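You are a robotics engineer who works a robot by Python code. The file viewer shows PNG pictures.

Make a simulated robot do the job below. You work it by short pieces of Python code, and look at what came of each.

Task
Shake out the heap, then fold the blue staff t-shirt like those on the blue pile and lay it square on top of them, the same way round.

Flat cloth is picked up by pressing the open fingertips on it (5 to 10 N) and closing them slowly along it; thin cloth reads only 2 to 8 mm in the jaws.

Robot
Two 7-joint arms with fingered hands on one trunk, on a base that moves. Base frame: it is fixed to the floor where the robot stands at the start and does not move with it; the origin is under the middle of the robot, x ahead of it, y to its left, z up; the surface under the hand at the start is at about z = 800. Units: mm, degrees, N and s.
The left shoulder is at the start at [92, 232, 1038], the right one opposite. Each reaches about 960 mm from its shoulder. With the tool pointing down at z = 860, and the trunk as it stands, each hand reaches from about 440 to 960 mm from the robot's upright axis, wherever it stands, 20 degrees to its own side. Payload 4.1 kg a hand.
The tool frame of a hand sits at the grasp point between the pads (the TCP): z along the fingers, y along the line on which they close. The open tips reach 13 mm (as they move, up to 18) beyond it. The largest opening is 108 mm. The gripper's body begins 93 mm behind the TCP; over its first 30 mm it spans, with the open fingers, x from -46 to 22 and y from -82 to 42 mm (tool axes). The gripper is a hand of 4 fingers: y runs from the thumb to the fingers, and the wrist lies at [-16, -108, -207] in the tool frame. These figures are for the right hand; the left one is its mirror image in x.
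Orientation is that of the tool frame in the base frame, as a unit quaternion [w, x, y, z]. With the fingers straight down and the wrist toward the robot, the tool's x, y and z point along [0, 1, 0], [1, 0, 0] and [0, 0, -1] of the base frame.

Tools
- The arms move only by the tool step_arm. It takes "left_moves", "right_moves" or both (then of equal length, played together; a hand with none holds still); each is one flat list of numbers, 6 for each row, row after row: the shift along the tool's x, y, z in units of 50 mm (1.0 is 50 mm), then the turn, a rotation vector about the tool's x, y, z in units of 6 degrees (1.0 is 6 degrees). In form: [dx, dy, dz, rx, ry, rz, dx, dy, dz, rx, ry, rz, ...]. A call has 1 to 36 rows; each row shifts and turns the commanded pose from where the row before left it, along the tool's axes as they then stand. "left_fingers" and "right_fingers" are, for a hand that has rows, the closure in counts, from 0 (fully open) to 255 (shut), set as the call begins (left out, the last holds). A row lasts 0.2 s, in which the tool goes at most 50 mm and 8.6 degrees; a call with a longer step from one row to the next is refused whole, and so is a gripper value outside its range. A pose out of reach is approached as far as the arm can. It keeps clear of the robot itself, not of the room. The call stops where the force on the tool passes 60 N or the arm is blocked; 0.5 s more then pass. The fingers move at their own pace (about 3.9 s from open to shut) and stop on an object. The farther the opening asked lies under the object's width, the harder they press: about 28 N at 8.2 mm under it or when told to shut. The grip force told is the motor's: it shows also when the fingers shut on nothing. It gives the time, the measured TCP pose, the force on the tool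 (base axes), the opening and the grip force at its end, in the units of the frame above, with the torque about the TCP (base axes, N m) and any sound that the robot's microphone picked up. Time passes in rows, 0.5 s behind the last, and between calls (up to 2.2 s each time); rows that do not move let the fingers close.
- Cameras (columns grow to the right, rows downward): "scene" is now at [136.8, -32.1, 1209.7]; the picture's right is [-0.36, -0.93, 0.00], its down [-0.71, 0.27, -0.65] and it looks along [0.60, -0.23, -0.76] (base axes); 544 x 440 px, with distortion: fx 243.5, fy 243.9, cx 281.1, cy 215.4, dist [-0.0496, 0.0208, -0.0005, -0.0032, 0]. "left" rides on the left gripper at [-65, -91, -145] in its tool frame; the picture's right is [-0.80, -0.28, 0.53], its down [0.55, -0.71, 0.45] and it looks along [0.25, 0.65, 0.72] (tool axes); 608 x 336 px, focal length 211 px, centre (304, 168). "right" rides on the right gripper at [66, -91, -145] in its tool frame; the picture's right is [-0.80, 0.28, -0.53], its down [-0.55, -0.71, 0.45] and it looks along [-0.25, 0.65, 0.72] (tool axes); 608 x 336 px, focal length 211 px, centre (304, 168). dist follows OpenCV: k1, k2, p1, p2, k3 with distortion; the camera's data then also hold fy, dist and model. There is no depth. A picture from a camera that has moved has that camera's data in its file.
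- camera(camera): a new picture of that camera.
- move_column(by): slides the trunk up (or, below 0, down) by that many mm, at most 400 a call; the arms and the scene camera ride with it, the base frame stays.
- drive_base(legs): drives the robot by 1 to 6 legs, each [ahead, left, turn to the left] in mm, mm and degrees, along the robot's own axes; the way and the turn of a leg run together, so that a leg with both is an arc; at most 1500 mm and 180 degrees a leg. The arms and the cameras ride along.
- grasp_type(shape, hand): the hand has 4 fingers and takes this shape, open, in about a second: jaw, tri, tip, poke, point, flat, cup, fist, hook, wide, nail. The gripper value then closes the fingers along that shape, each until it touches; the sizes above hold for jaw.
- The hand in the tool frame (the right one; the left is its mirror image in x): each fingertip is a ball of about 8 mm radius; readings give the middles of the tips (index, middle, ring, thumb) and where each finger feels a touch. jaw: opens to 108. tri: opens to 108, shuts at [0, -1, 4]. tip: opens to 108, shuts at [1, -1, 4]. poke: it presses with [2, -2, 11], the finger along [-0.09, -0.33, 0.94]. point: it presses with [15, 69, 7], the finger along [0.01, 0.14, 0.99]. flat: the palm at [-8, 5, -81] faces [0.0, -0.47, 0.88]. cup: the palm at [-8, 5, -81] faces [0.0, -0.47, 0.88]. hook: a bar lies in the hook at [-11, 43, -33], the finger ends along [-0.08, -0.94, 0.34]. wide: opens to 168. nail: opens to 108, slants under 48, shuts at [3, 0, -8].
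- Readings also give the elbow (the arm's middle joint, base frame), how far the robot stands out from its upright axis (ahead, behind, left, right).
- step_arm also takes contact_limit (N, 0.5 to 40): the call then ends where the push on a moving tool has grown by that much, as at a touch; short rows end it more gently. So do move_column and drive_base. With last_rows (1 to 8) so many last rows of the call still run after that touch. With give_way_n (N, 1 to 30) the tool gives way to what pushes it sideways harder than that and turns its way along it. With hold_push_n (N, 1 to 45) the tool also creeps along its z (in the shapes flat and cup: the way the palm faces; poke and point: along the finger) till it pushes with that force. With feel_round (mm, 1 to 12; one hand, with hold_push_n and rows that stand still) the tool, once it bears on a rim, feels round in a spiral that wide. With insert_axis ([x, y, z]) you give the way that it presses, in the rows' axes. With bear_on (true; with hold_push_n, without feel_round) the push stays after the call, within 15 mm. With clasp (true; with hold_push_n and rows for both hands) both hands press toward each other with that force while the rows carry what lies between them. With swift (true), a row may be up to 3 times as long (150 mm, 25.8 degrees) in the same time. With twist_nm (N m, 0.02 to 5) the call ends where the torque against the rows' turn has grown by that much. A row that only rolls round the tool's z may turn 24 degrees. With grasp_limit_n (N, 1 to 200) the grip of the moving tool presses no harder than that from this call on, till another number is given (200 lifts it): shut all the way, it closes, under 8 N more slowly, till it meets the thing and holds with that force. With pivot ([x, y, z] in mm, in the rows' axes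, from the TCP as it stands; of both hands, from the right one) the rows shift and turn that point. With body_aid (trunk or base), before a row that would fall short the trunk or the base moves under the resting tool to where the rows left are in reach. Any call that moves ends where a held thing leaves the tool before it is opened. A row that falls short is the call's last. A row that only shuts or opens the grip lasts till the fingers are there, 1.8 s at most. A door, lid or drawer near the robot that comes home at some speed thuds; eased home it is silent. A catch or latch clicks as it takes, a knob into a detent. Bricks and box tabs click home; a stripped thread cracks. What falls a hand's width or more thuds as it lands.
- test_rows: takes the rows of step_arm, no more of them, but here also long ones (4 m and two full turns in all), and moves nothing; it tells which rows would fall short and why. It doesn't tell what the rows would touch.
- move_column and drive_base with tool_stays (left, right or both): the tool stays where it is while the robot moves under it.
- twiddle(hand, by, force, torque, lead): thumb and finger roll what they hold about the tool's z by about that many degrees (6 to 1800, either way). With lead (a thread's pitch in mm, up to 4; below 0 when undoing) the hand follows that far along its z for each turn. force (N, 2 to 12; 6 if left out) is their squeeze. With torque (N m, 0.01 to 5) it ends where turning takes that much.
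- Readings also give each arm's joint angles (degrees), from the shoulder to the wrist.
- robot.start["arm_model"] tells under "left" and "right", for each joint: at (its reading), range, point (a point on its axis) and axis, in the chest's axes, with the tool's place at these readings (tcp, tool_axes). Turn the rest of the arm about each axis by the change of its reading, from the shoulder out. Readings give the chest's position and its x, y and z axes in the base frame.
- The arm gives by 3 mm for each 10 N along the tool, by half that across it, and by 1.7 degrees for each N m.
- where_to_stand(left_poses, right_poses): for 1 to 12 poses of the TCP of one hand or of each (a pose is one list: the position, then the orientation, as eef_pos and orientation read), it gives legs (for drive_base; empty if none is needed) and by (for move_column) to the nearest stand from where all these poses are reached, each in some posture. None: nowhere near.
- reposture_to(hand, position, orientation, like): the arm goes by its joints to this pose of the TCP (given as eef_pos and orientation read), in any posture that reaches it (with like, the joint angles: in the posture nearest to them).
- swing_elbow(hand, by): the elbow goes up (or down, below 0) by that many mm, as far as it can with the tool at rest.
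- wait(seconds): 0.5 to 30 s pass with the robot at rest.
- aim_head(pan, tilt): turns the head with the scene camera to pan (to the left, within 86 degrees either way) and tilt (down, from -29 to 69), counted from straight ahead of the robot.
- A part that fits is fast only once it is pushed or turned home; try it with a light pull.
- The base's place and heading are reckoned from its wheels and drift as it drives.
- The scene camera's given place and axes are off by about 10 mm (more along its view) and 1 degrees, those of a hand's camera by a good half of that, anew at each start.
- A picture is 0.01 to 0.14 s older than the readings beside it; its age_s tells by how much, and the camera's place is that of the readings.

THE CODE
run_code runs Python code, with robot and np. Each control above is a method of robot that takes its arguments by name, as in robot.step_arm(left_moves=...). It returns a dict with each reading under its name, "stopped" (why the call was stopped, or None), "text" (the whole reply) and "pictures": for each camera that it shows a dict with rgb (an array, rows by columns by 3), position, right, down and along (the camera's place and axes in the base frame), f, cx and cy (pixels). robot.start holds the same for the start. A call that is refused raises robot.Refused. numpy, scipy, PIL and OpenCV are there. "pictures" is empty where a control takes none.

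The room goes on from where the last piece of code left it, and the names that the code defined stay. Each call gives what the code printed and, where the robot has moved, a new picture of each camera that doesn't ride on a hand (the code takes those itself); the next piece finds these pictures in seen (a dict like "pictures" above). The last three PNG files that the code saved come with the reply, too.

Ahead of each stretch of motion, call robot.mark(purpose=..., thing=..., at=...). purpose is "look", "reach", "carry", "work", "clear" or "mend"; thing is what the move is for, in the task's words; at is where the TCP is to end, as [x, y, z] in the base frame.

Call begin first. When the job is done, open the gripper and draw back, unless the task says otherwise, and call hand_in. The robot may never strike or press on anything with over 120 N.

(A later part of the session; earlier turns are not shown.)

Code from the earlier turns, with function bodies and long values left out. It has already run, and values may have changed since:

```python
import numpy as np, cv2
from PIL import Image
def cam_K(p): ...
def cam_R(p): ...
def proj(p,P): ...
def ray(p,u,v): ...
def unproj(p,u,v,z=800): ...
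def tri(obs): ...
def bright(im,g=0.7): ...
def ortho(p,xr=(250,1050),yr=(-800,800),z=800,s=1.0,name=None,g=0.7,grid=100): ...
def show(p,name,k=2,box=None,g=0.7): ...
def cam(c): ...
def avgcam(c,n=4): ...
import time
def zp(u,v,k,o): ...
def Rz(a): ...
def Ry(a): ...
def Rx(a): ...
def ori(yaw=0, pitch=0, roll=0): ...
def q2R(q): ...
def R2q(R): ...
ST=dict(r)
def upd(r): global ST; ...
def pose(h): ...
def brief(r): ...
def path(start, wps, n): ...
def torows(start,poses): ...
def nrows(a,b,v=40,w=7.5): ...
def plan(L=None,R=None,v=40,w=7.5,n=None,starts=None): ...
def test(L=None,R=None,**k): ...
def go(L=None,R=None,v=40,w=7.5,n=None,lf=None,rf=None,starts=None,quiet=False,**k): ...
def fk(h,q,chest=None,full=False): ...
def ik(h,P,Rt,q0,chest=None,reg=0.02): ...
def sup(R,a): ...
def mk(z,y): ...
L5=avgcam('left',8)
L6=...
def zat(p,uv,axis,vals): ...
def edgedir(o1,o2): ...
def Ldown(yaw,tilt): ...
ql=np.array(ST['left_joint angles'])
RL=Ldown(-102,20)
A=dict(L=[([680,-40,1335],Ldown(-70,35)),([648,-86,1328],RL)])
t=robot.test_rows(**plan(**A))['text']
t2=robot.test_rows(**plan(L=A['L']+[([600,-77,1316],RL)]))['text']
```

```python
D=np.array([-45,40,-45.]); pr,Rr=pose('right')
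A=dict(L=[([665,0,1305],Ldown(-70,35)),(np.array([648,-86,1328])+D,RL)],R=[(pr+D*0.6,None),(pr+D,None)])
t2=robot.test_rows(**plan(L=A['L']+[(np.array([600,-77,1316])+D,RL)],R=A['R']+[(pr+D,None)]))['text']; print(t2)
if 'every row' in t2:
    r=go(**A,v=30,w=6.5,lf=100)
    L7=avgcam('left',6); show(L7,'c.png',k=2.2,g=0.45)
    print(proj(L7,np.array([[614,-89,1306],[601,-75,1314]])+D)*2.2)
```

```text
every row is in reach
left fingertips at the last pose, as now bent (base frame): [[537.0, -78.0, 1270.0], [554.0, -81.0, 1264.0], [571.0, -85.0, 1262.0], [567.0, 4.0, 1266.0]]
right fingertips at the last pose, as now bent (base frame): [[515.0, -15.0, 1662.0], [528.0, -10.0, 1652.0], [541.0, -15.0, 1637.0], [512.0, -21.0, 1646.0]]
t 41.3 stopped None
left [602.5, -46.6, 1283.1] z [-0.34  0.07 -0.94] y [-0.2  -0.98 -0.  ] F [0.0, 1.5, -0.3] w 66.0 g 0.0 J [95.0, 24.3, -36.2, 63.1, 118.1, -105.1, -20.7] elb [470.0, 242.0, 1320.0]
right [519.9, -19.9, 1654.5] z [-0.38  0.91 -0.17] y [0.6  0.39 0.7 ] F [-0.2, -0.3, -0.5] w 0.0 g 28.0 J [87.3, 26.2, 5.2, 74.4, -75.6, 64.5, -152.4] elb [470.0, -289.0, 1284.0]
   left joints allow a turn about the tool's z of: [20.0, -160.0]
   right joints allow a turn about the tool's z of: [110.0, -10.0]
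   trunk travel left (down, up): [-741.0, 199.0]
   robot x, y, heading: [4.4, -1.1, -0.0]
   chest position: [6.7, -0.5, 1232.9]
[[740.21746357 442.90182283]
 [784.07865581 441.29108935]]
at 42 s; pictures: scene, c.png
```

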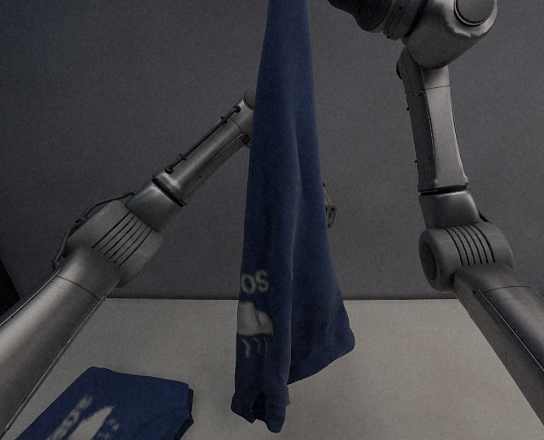

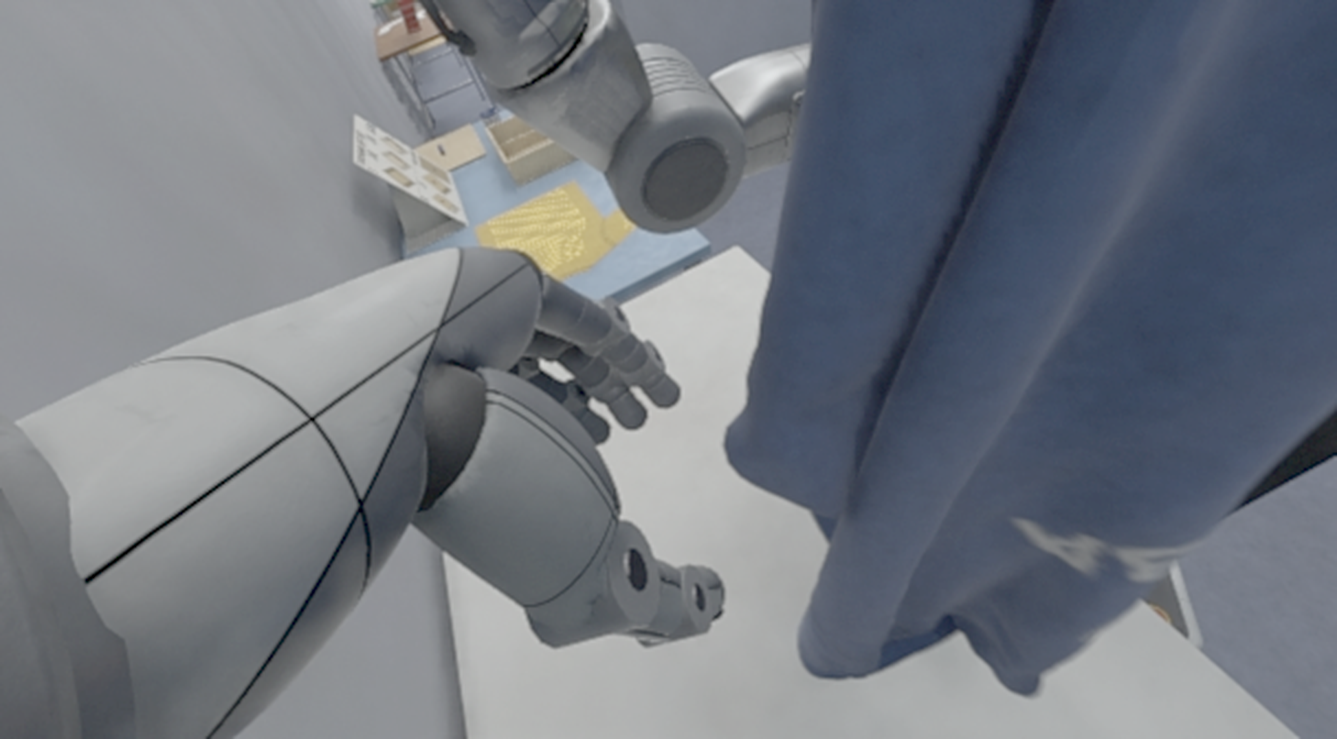

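```python
r=go(L=[([558,-40,1271],None)],v=15)
L8=avgcam('left',3); show(L8,'b.png',k=2.2,g=0.45)
r=upd(robot.step_arm(left_moves=[0]*6*2,left_fingers=255)); brief(r)
L9=avgcam('left',3); show(L9,'c.png',k=2.2,g=0.45)
```

```text
t 43.5 stopped None
left [558.0, -39.9, 1270.8] z [-0.34  0.07 -0.94] y [-0.2  -0.98 -0.  ] F [0.1, 1.9, 0.9] w 66.0 g 0.0 J [89.6, 28.6, -35.3, 79.4, 120.4, -100.6, -12.2] elb [471.0, 280.9, 1293.0]
right [519.9, -19.9, 1654.5] z [-0.38  0.91 -0.17] y [0.6  0.39 0.7 ] F [-0.4, 0.7, -0.7] w 0.0 g 28.0 J [87.3, 26.2, 5.2, 74.4, -75.6, 64.5, -152.4] elb [470.0, -289.0, 1284.0]
   left joints allow a turn about the tool's z of: [40.0, -170.0]
   trunk travel left (down, up): [-741.0, 199.0]
   robot x, y, heading: [4.4, -1.1, -0.0]
   chest position: [6.5, -0.5, 1232.9]
t 47.2 stopped None
left [557.8, -40.0, 1271.1] z [-0.34  0.07 -0.94] y [-0.2  -0.98 -0.  ] F [0.1, 2.0, 0.9] w 0.0 g 28.4 J [89.6, 28.6, -35.3, 79.3, 120.4, -100.7, -12.2] elb [471.0, 280.9, 1293.0]
right [519.7, -19.8, 1654.5] z [-0.38  0.91 -0.17] y [0.6  0.39 0.7 ] F [-0.4, 0.6, -0.7] w 0.0 g 28.5 J [87.3, 26.2, 5.2, 74.4, -75.6, 64.5, -152.4] elb [470.0, -289.0, 1284.0]
   left_mean force: [0.08, 1.95, 0.89]
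   right_mean force: [-0.38, 0.71, -0.68]
   left joints allow a turn about the tool's z of: [40.0, -170.0]
   trunk travel left (down, up): [-741.0, 199.0]
   robot x, y, heading: [4.4, -1.1, -0.0]
   chest position: [6.5, -0.5, 1232.9]
at 47 s; pictures: scene, b.png, c.png
```

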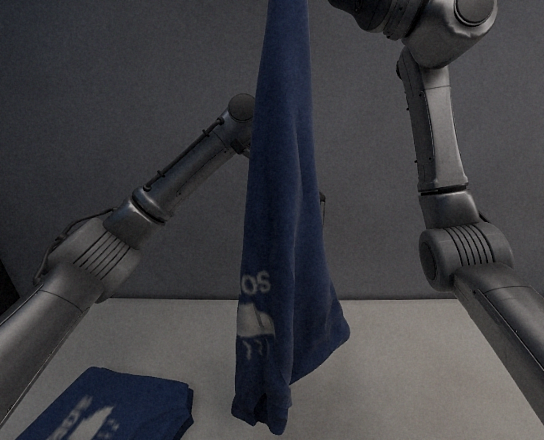

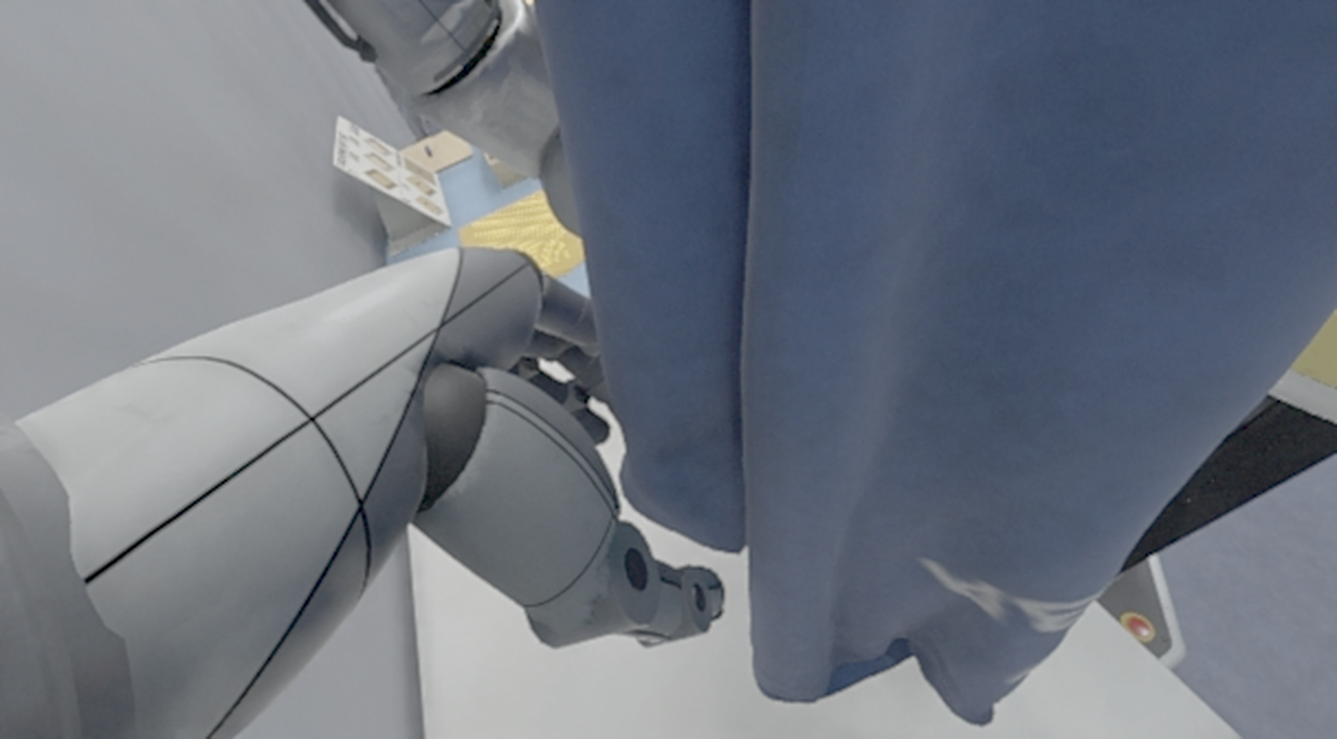

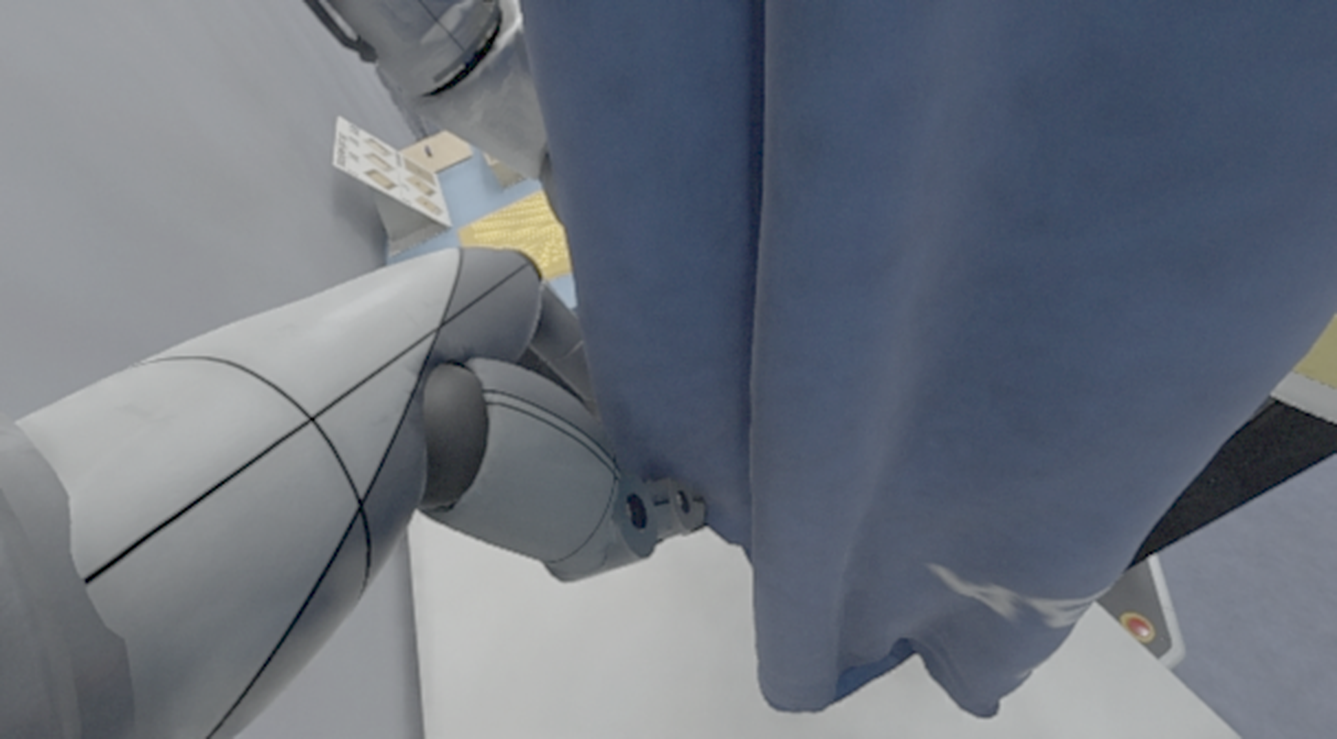

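```python
robot.mark(purpose='work',thing='shake out the blue t-shirt',at=[620,170,1560])
A=dict(L=[([620,40,1370],ori(-60,20,-10)),([630,165,1560],ori(-15,45))],R=[([555,-90,1640],sup(ori(70,70),30)),([630,-185,1560],ori(15,45))])
t=robot.test_rows(**plan(**A,v=30,w=6.5))['text']; print(t)
if 'every row' in t:
    r=go(**A,v=30,w=6.5)
    S=avgcam('scene'); show(S,'a.png',g=0.55)
    show(avgcam('left',3),'b.png',k=2.2,g=0.45);show(avgcam('right',3),'c.png',k=2.2,g=0.45)
```

```text
every row is in reach
left fingertips at the last pose, as now bent (base frame): [[632.0, 154.0, 1559.0], [637.0, 175.0, 1558.0], [638.0, 191.0, 1561.0], [625.0, 166.0, 1549.0]]
right fingertips at the last pose, as now bent (base frame): [[634.0, -175.0, 1559.0], [641.0, -190.0, 1559.0], [638.0, -211.0, 1561.0], [625.0, -187.0, 1549.0]]
t 51.9 stopped None
left [630.1, 165.3, 1559.9] z [ 0.69 -0.19 -0.7 ] y [ 0.68 -0.19  0.71] F [-0.3, 1.0, -3.8] w 0.0 g 28.2 J [94.9, 63.7, -33.6, 114.0, 55.3, -80.3, 54.7] elb [365.0, 471.0, 1383.0]
right [630.8, -184.5, 1560.3] z [ 0.68  0.19 -0.7 ] y [0.68 0.18 0.71] F [-1.2, -0.3, 1.1] w 0.0 g 27.7 J [93.3, 61.6, -18.0, 93.4, -119.5, 81.8, -150.7] elb [370.0, -468.0, 1377.0]
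   left joints allow a turn about the tool's z of: [200.0, -130.0]
   right joints allow a turn about the tool's z of: [330.0, -10.0]
   trunk travel left (down, up): [-741.0, 199.0]
   robot x, y, heading: [4.4, -1.1, -0.0]
   chest position: [5.1, -0.2, 1233.8]
at 54 s; pictures: scene, a.png, b.png, c.png
```

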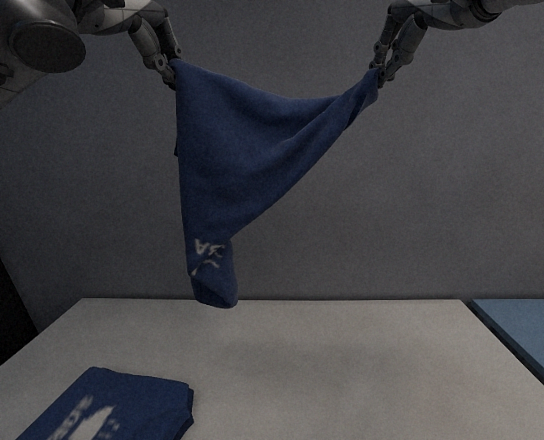

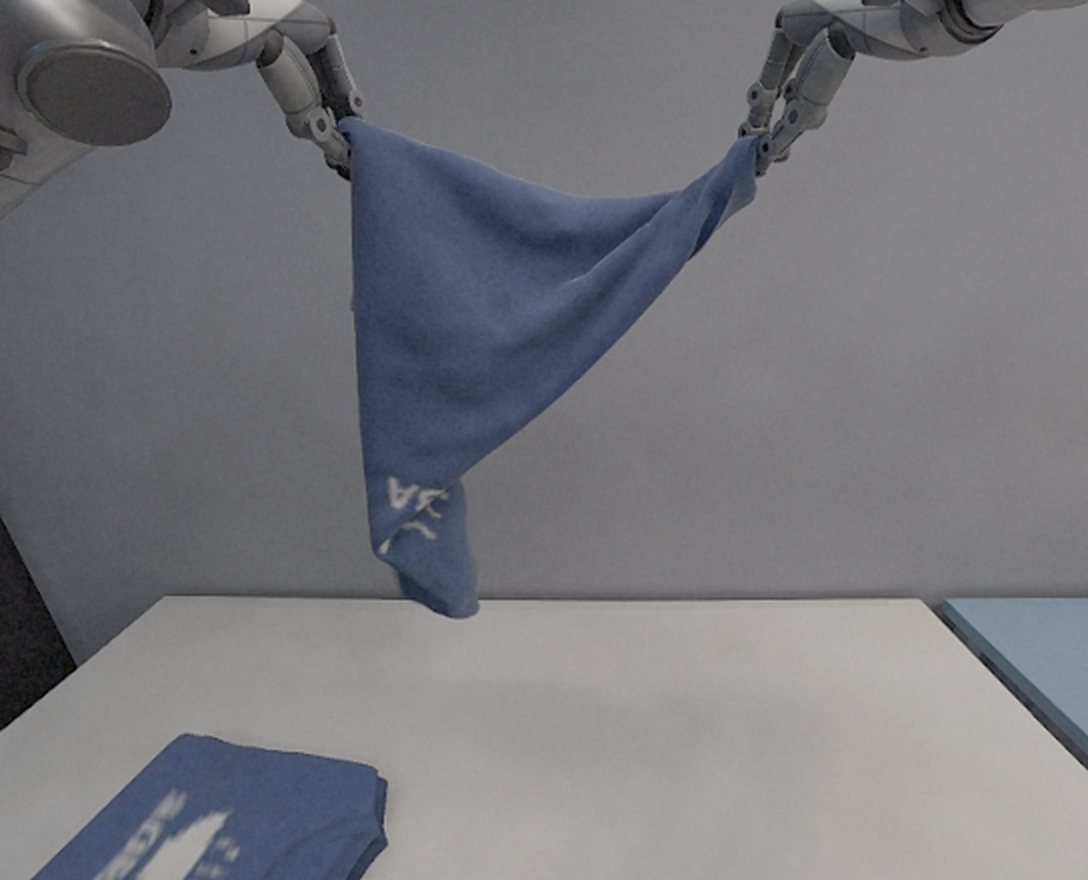

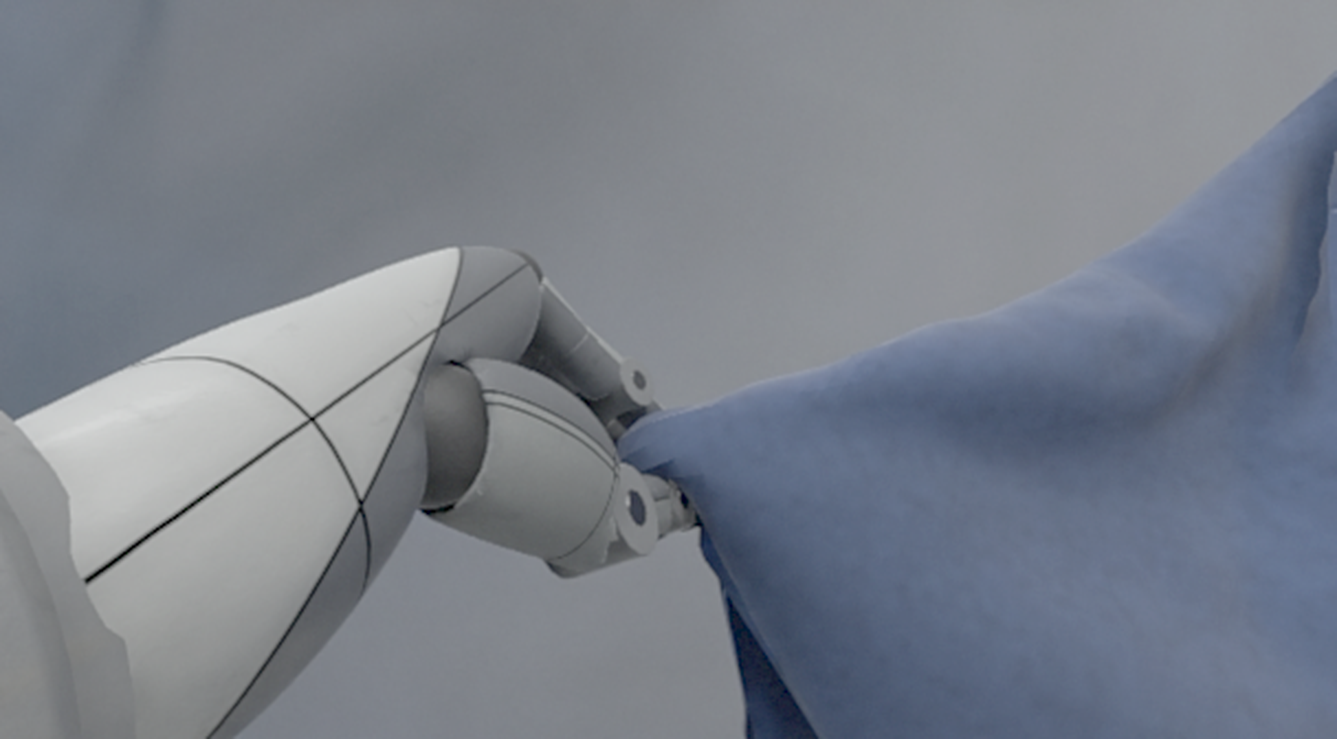

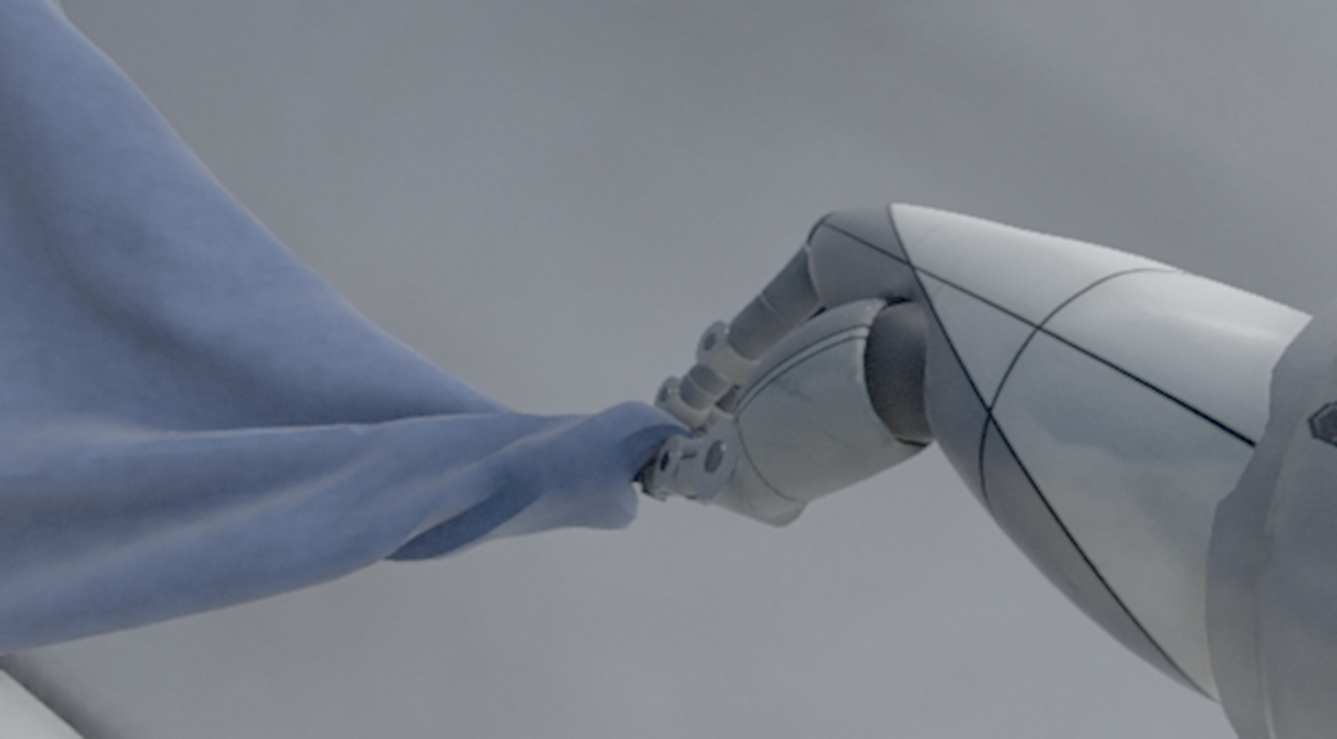

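```python
S10=avgcam('scene',12); show(S10,'a.png',k=4,box=(140,30,420,320),g=0.42)
L10=avgcam('left',8); show(L10,'b.png',k=5,box=(250,150,450,336),g=0.35)
R10=avgcam('right',8); show(R10,'c.png',k=3.5,box=(0,100,340,336),g=0.4)
```

```text
at 55 s; pictures: a.png, b.png, c.png
```

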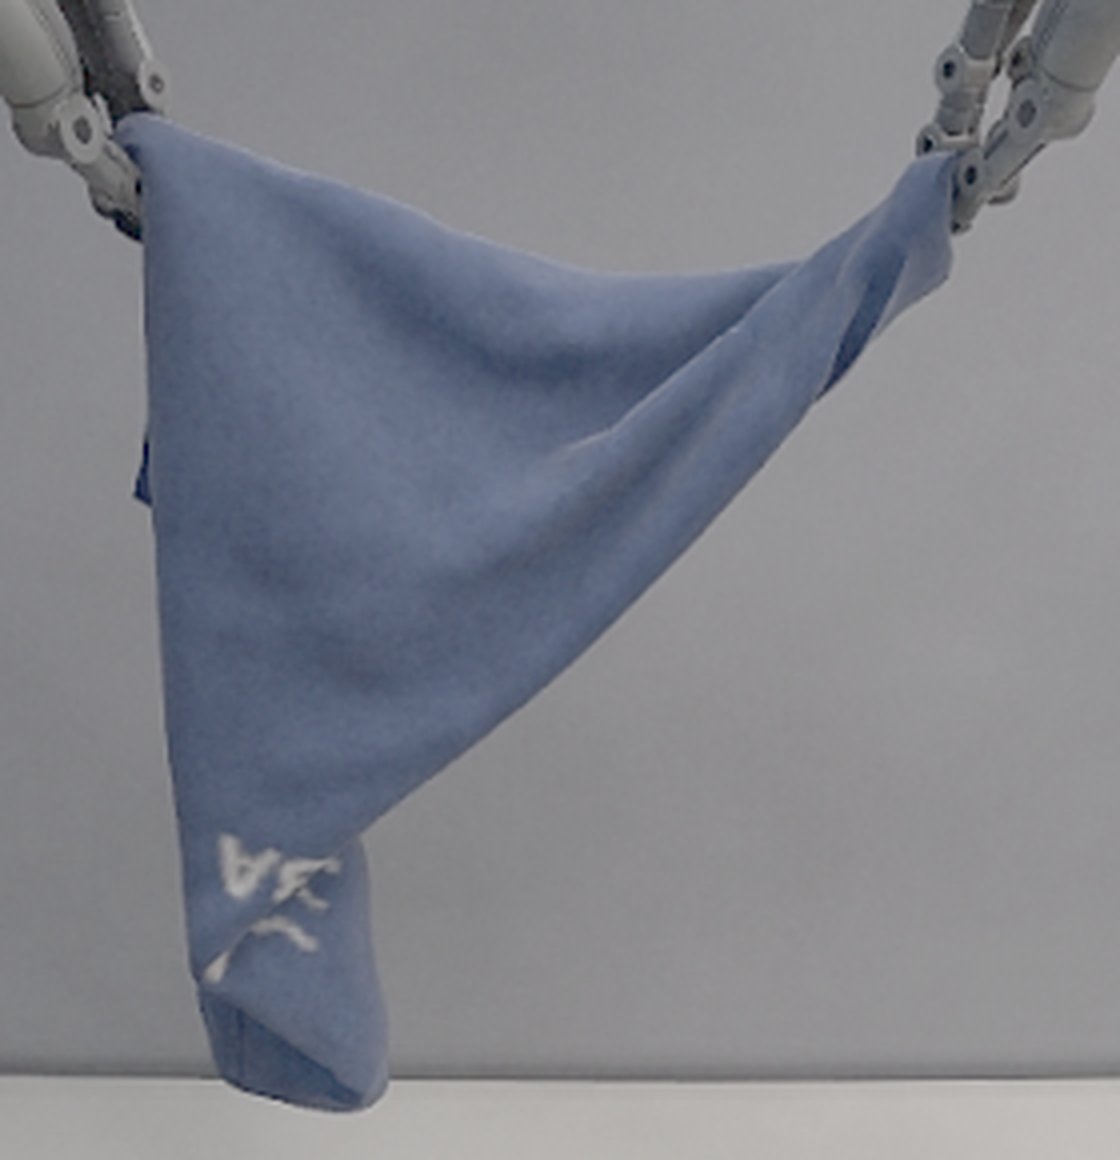

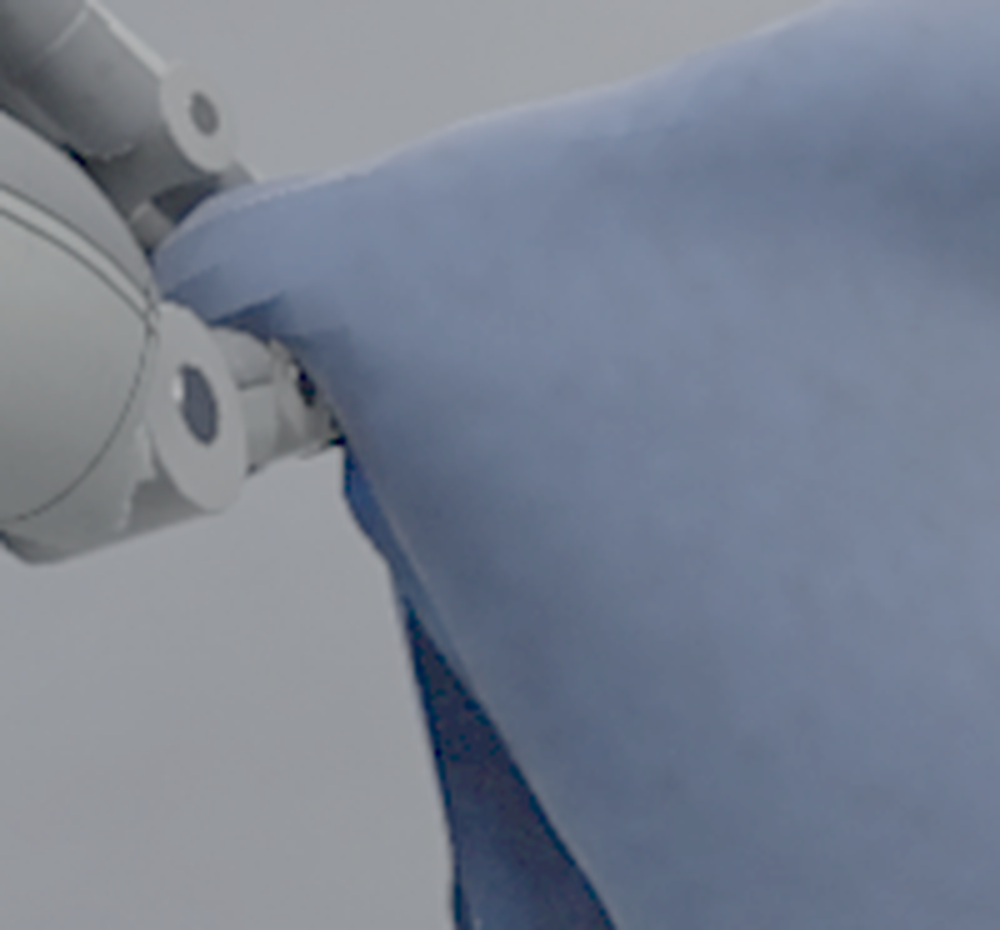

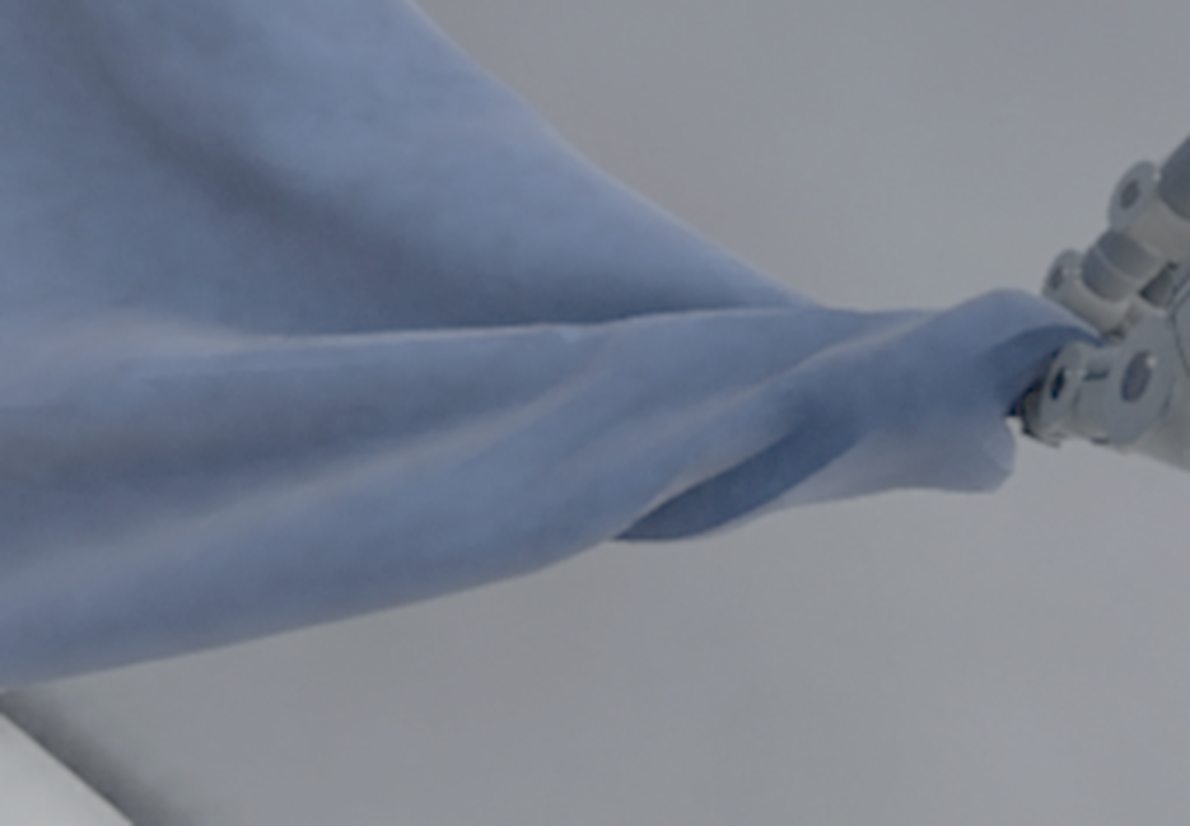

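```python
robot.mark(purpose='work',thing='shake out the blue t-shirt over the free part of the table',at=[500,-75,1560])
r=upd(robot.drive_base(legs=[[-140,-240,0]])); brief(r)
yc=-250
def both(x,z,pit,half=186,yaw=12,yc_=None):
    c=yc if yc_ is None else yc_
    return ([x,c+half,z],ori(-yaw,pit)),([x,c-half,z],ori(yaw,pit))
def seq(lst):
    B=[both(*a) for a in lst]; return dict(L=[b[0] for b in B],R=[b[1] for b in B])
A=seq([(400,1480,40),(670,1460,50),(670,1440,50),(335,860,5)])
print(robot.test_rows(**plan(**A))['text'])
show(avgcam('scene'),'a.png')
```

```text
t 57.5 stopped None
left [493.8, -76.0, 1559.8] z [ 0.69 -0.19 -0.7 ] y [ 0.68 -0.19  0.71] F [-0.9, 2.6, -2.7] w 0.0 g 28.5 J [94.9, 63.7, -33.7, 114.0, 55.3, -80.3, 54.6] elb [228.0, 230.0, 1383.0]
right [494.9, -425.8, 1560.0] z [ 0.68  0.18 -0.71] y [0.68 0.18 0.71] F [0.7, 0.6, 2.4] w 0.0 g 28.0 J [93.4, 61.6, -18.1, 93.3, -119.6, 81.9, -150.8] elb [234.0, -710.0, 1377.0]
   trunk travel left (down, up): [-741.0, 199.0]
   robot x, y, heading: [-136.9, -243.8, 0.1]
   chest position: [-131.4, -241.8, 1233.8]
every row is in reach
left fingertips at the last pose, as now bent (base frame): [[337.0, -76.0, 856.0], [339.0, -55.0, 856.0], [342.0, -39.0, 860.0], [326.0, -64.0, 856.0]]
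right fingertips at the last pose, as now bent (base frame): [[336.0, -427.0, 856.0], [343.0, -443.0, 854.0], [342.0, -463.0, 860.0], [324.0, -439.0, 855.0]]
at 58 s; pictures: scene, a.png
```

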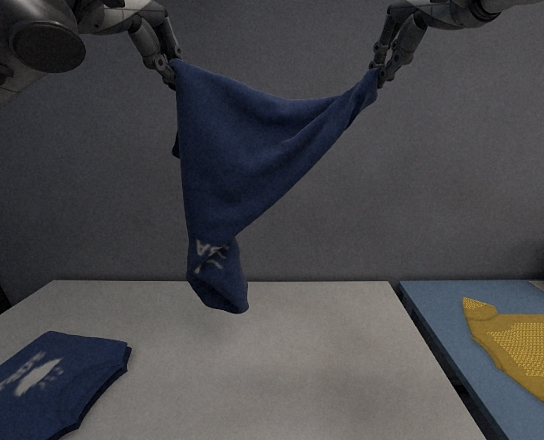

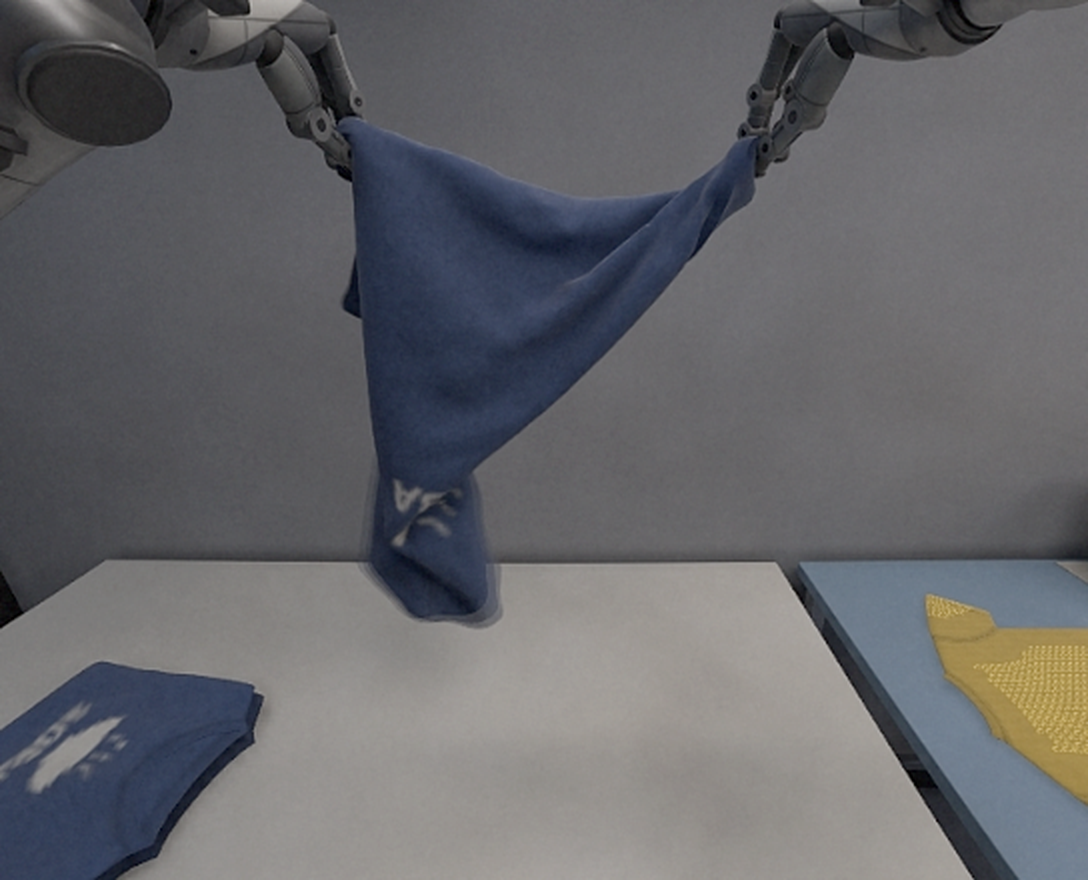

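```python
robot.mark(purpose='work',thing='shake out the blue t-shirt',at=[480,-64,1560])
A=seq([(500,1640,50),(520,1500,35),(500,1640,50),(520,1500,35),(500,1640,50),(520,1500,35),(480,1540,42)])
r=go(**A,n=[1,1,1,1,1,1,2],swift=True)
time.sleep(0.1)
S=cam('scene'); show(S,'a.png',g=0.5)
```

```text
t 61.1 stopped None
left [477.9, -64.6, 1540.7] z [ 0.65 -0.14 -0.74] y [ 0.73 -0.15  0.67] F [0.4, 2.0, -1.8] w 0.0 g 27.6 J [94.6, 65.4, -33.4, 117.5, 57.1, -85.6, 57.7] elb [220.0, 238.0, 1384.0]
right [477.0, -437.1, 1542.3] z [ 0.65  0.14 -0.75] y [0.73 0.16 0.67] F [-0.2, -1.0, -1.4] w 0.0 g 27.4 J [93.6, 63.8, -19.0, 96.6, -118.7, 87.0, -147.5] elb [223.0, -719.0, 1381.0]
   left joints allow a turn about the tool's z of: [210.0, -150.0]
   right joints allow a turn about the tool's z of: [330.0, -20.0]
   trunk travel left (down, up): [-741.0, 199.0]
   robot x, y, heading: [-136.8, -243.7, 0.1]
   chest position: [-130.9, -241.9, 1234.1]
at 61 s; pictures: scene, a.png
```

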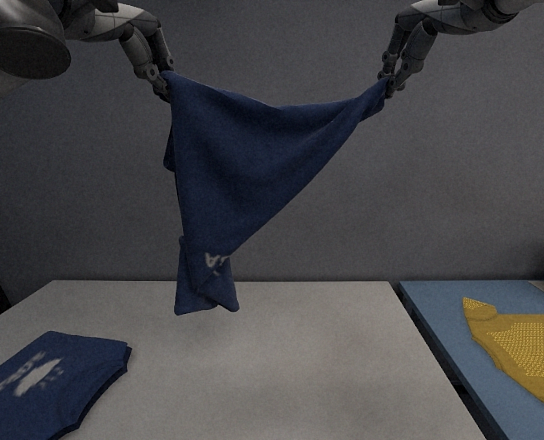

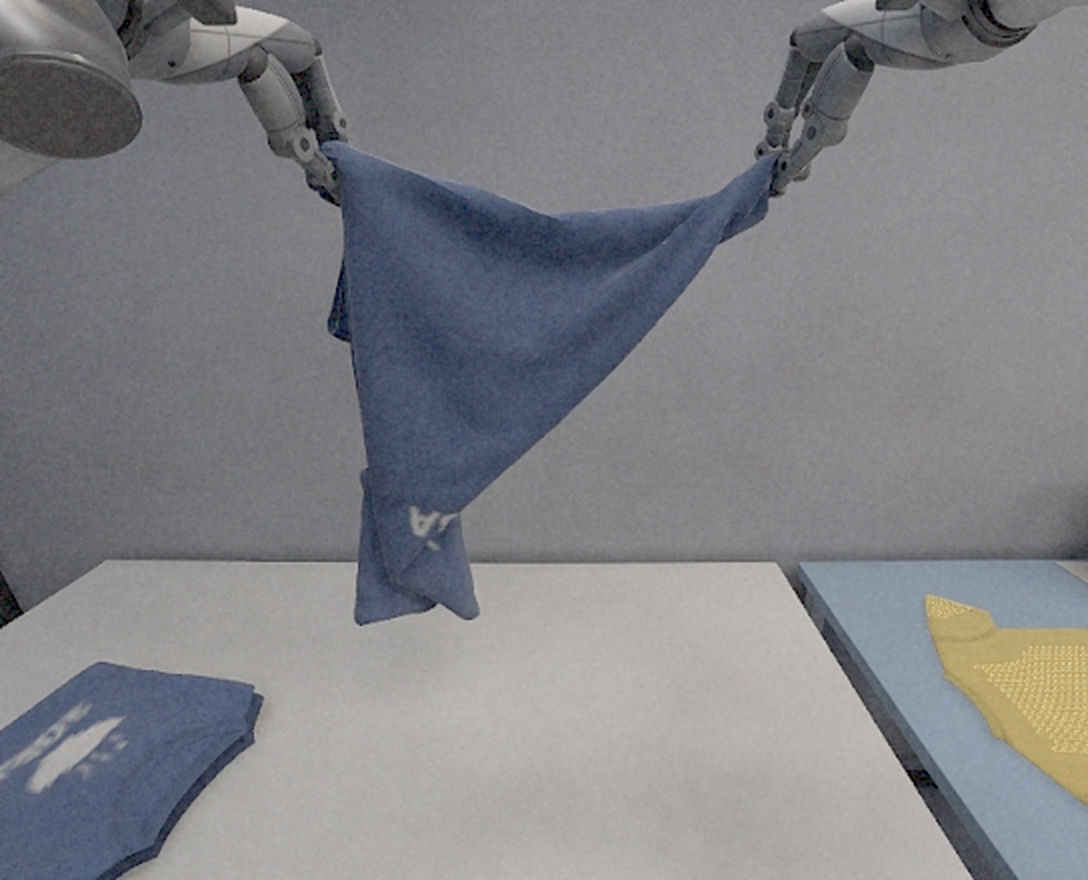

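```python
robot.mark(purpose='mend',thing='lay the blue t-shirt out to free the caught sleeve',at=[335,-64,850])
A=seq([(400,1450,38),(680,1440,50),(690,1400,48),(380,900,10),(325,845,5)])
r=go(**A,n=[3,2,1,5,2],swift=True)
upd(robot.aim_head(pan=0,tilt=48))
S11=avgcam('scene',6); show(S11,'a.png',g=0.55)
ortho(S11,xr=(150,1050),yr=(-800,400),z=805,s=1,name='b.png',g=0.55)
L11=avgcam('left'); show(L11,'c.png',k=2.2,g=0.45)
```

```text
t 65.5 stopped None
left [328.4, -62.5, 844.1] z [ 0.08 -0.02 -1.  ] y [ 0.97 -0.21  0.09] F [0.8, 1.2, -0.1] w 0.0 g 28.0 J [22.3, 56.0, -65.2, 137.6, 1.2, -74.8, 72.8] elb [74.0, 290.0, 1026.0]
right [330.6, -434.4, 842.2] z [ 0.08  0.02 -1.  ] y [0.97 0.21 0.09] F [0.9, -0.9, -1.0] w 0.0 g 27.5 J [22.1, 58.3, -40.1, 131.7, -154.3, 70.9, -126.2] elb [78.0, -786.0, 1047.0]
   left joints allow a turn about the tool's z of: [80.0, -80.0]
   right joints allow a turn about the tool's z of: [50.0, -40.0]
   trunk travel left (down, up): [-741.0, 199.0]
   robot x, y, heading: [-136.8, -243.7, 0.1]
   chest position: [-133.1, -241.9, 1234.3]
at 67 s; pictures: scene, a.png, b.png, c.png
```

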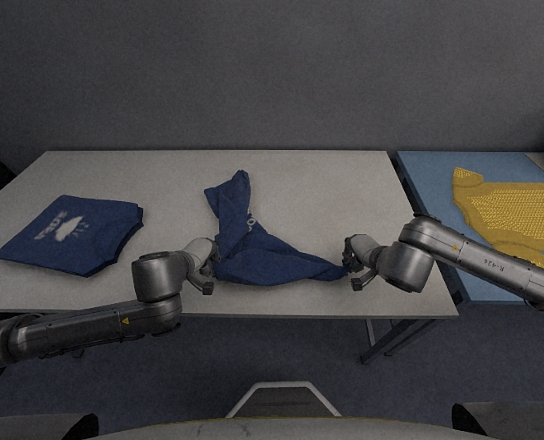

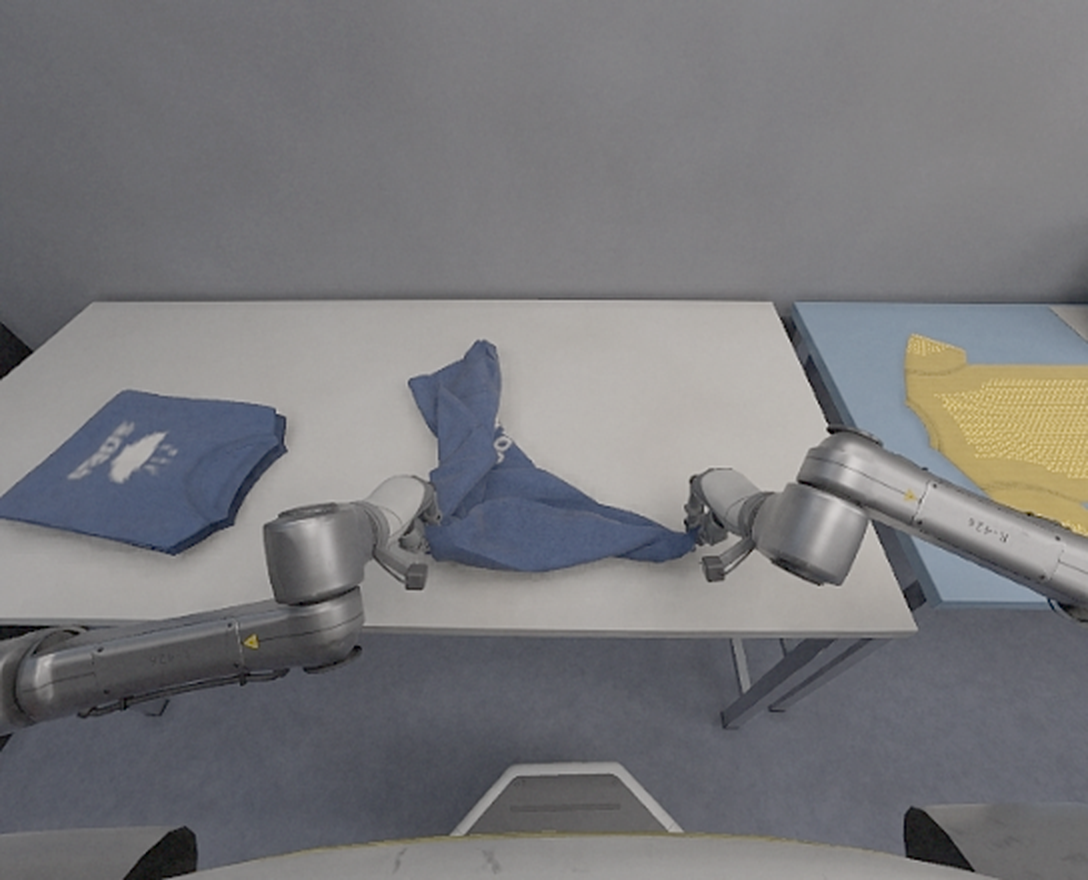

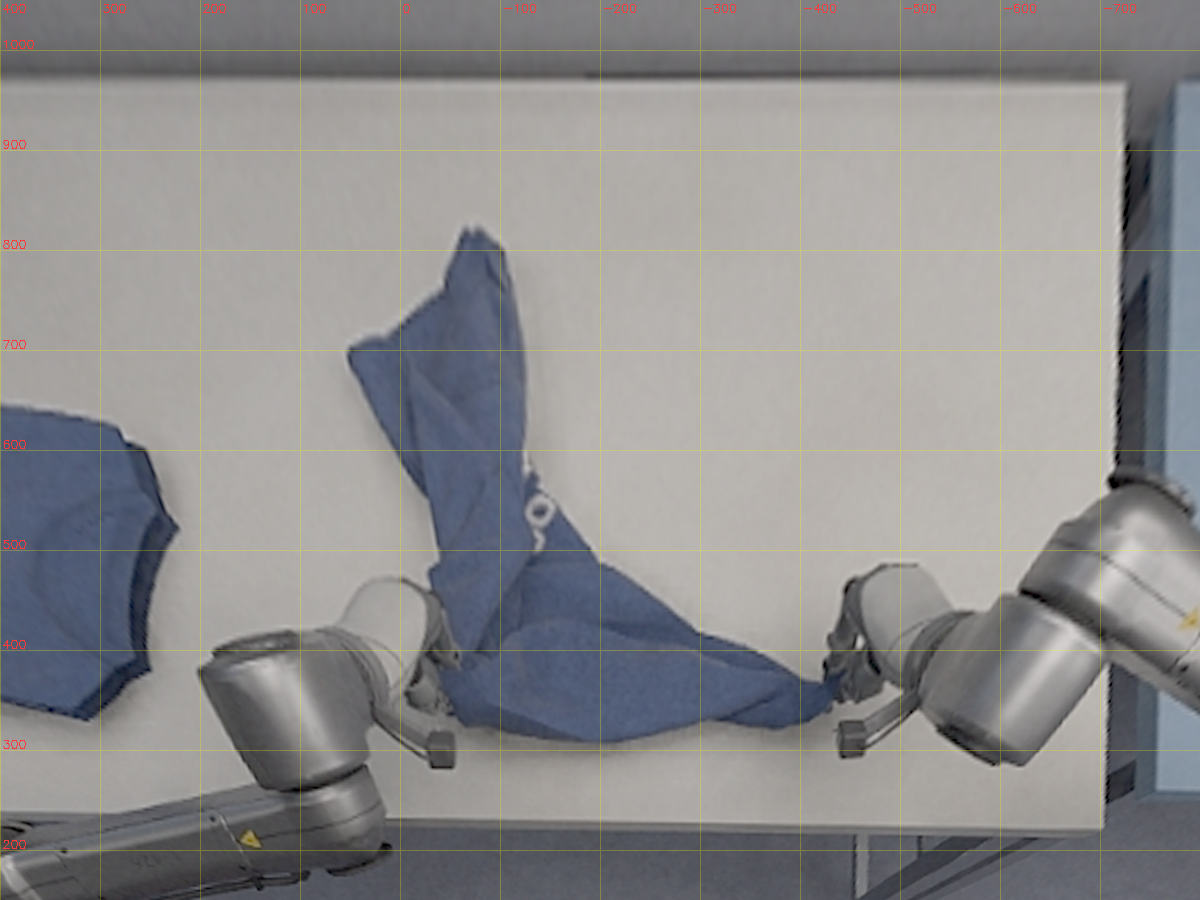

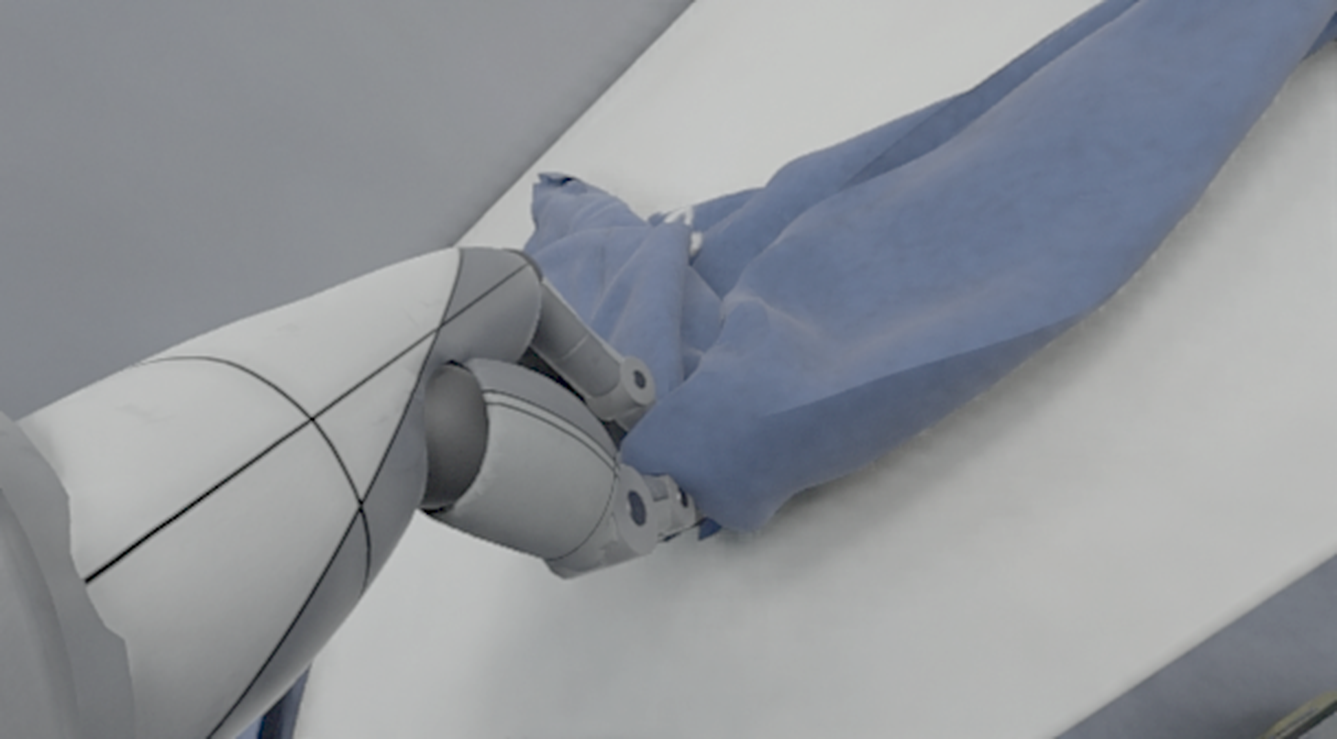

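```python
S11=avgcam('scene',16)
def enh(im,lo=None,hi=None):
    g=im.astype(float); b=(g[...,2]>g[...,0]*1.25)
    v=g.mean(2)[b]; lo=np.percentile(v,0.5)*0.7; hi=np.percentile(v,99.5)*1.25
    return np.clip((g-lo*np.array([0.6,0.85,1.3]))/(hi-lo)*220,0,255).astype(np.uint8)
def showe(p,name,k,box):
    im=enh(p['rgb'][box[1]:box[3],box[0]:box[2]]); Image.fromarray(im).resize((int(im.shape[1]*k),int(im.shape[0]*k)),Image.BICUBIC).save(name)
showe(S11,'a.png',8,(190,160,360,295))
L11=avgcam('left',8); showe(L11,'b.png',6,(225,60,420,260))
R11=avgcam('right',8); showe(R11,'c.png',3.5,(0,0,340,260))
```

```text
at 67 s; pictures: a.png, b.png, c.png
```

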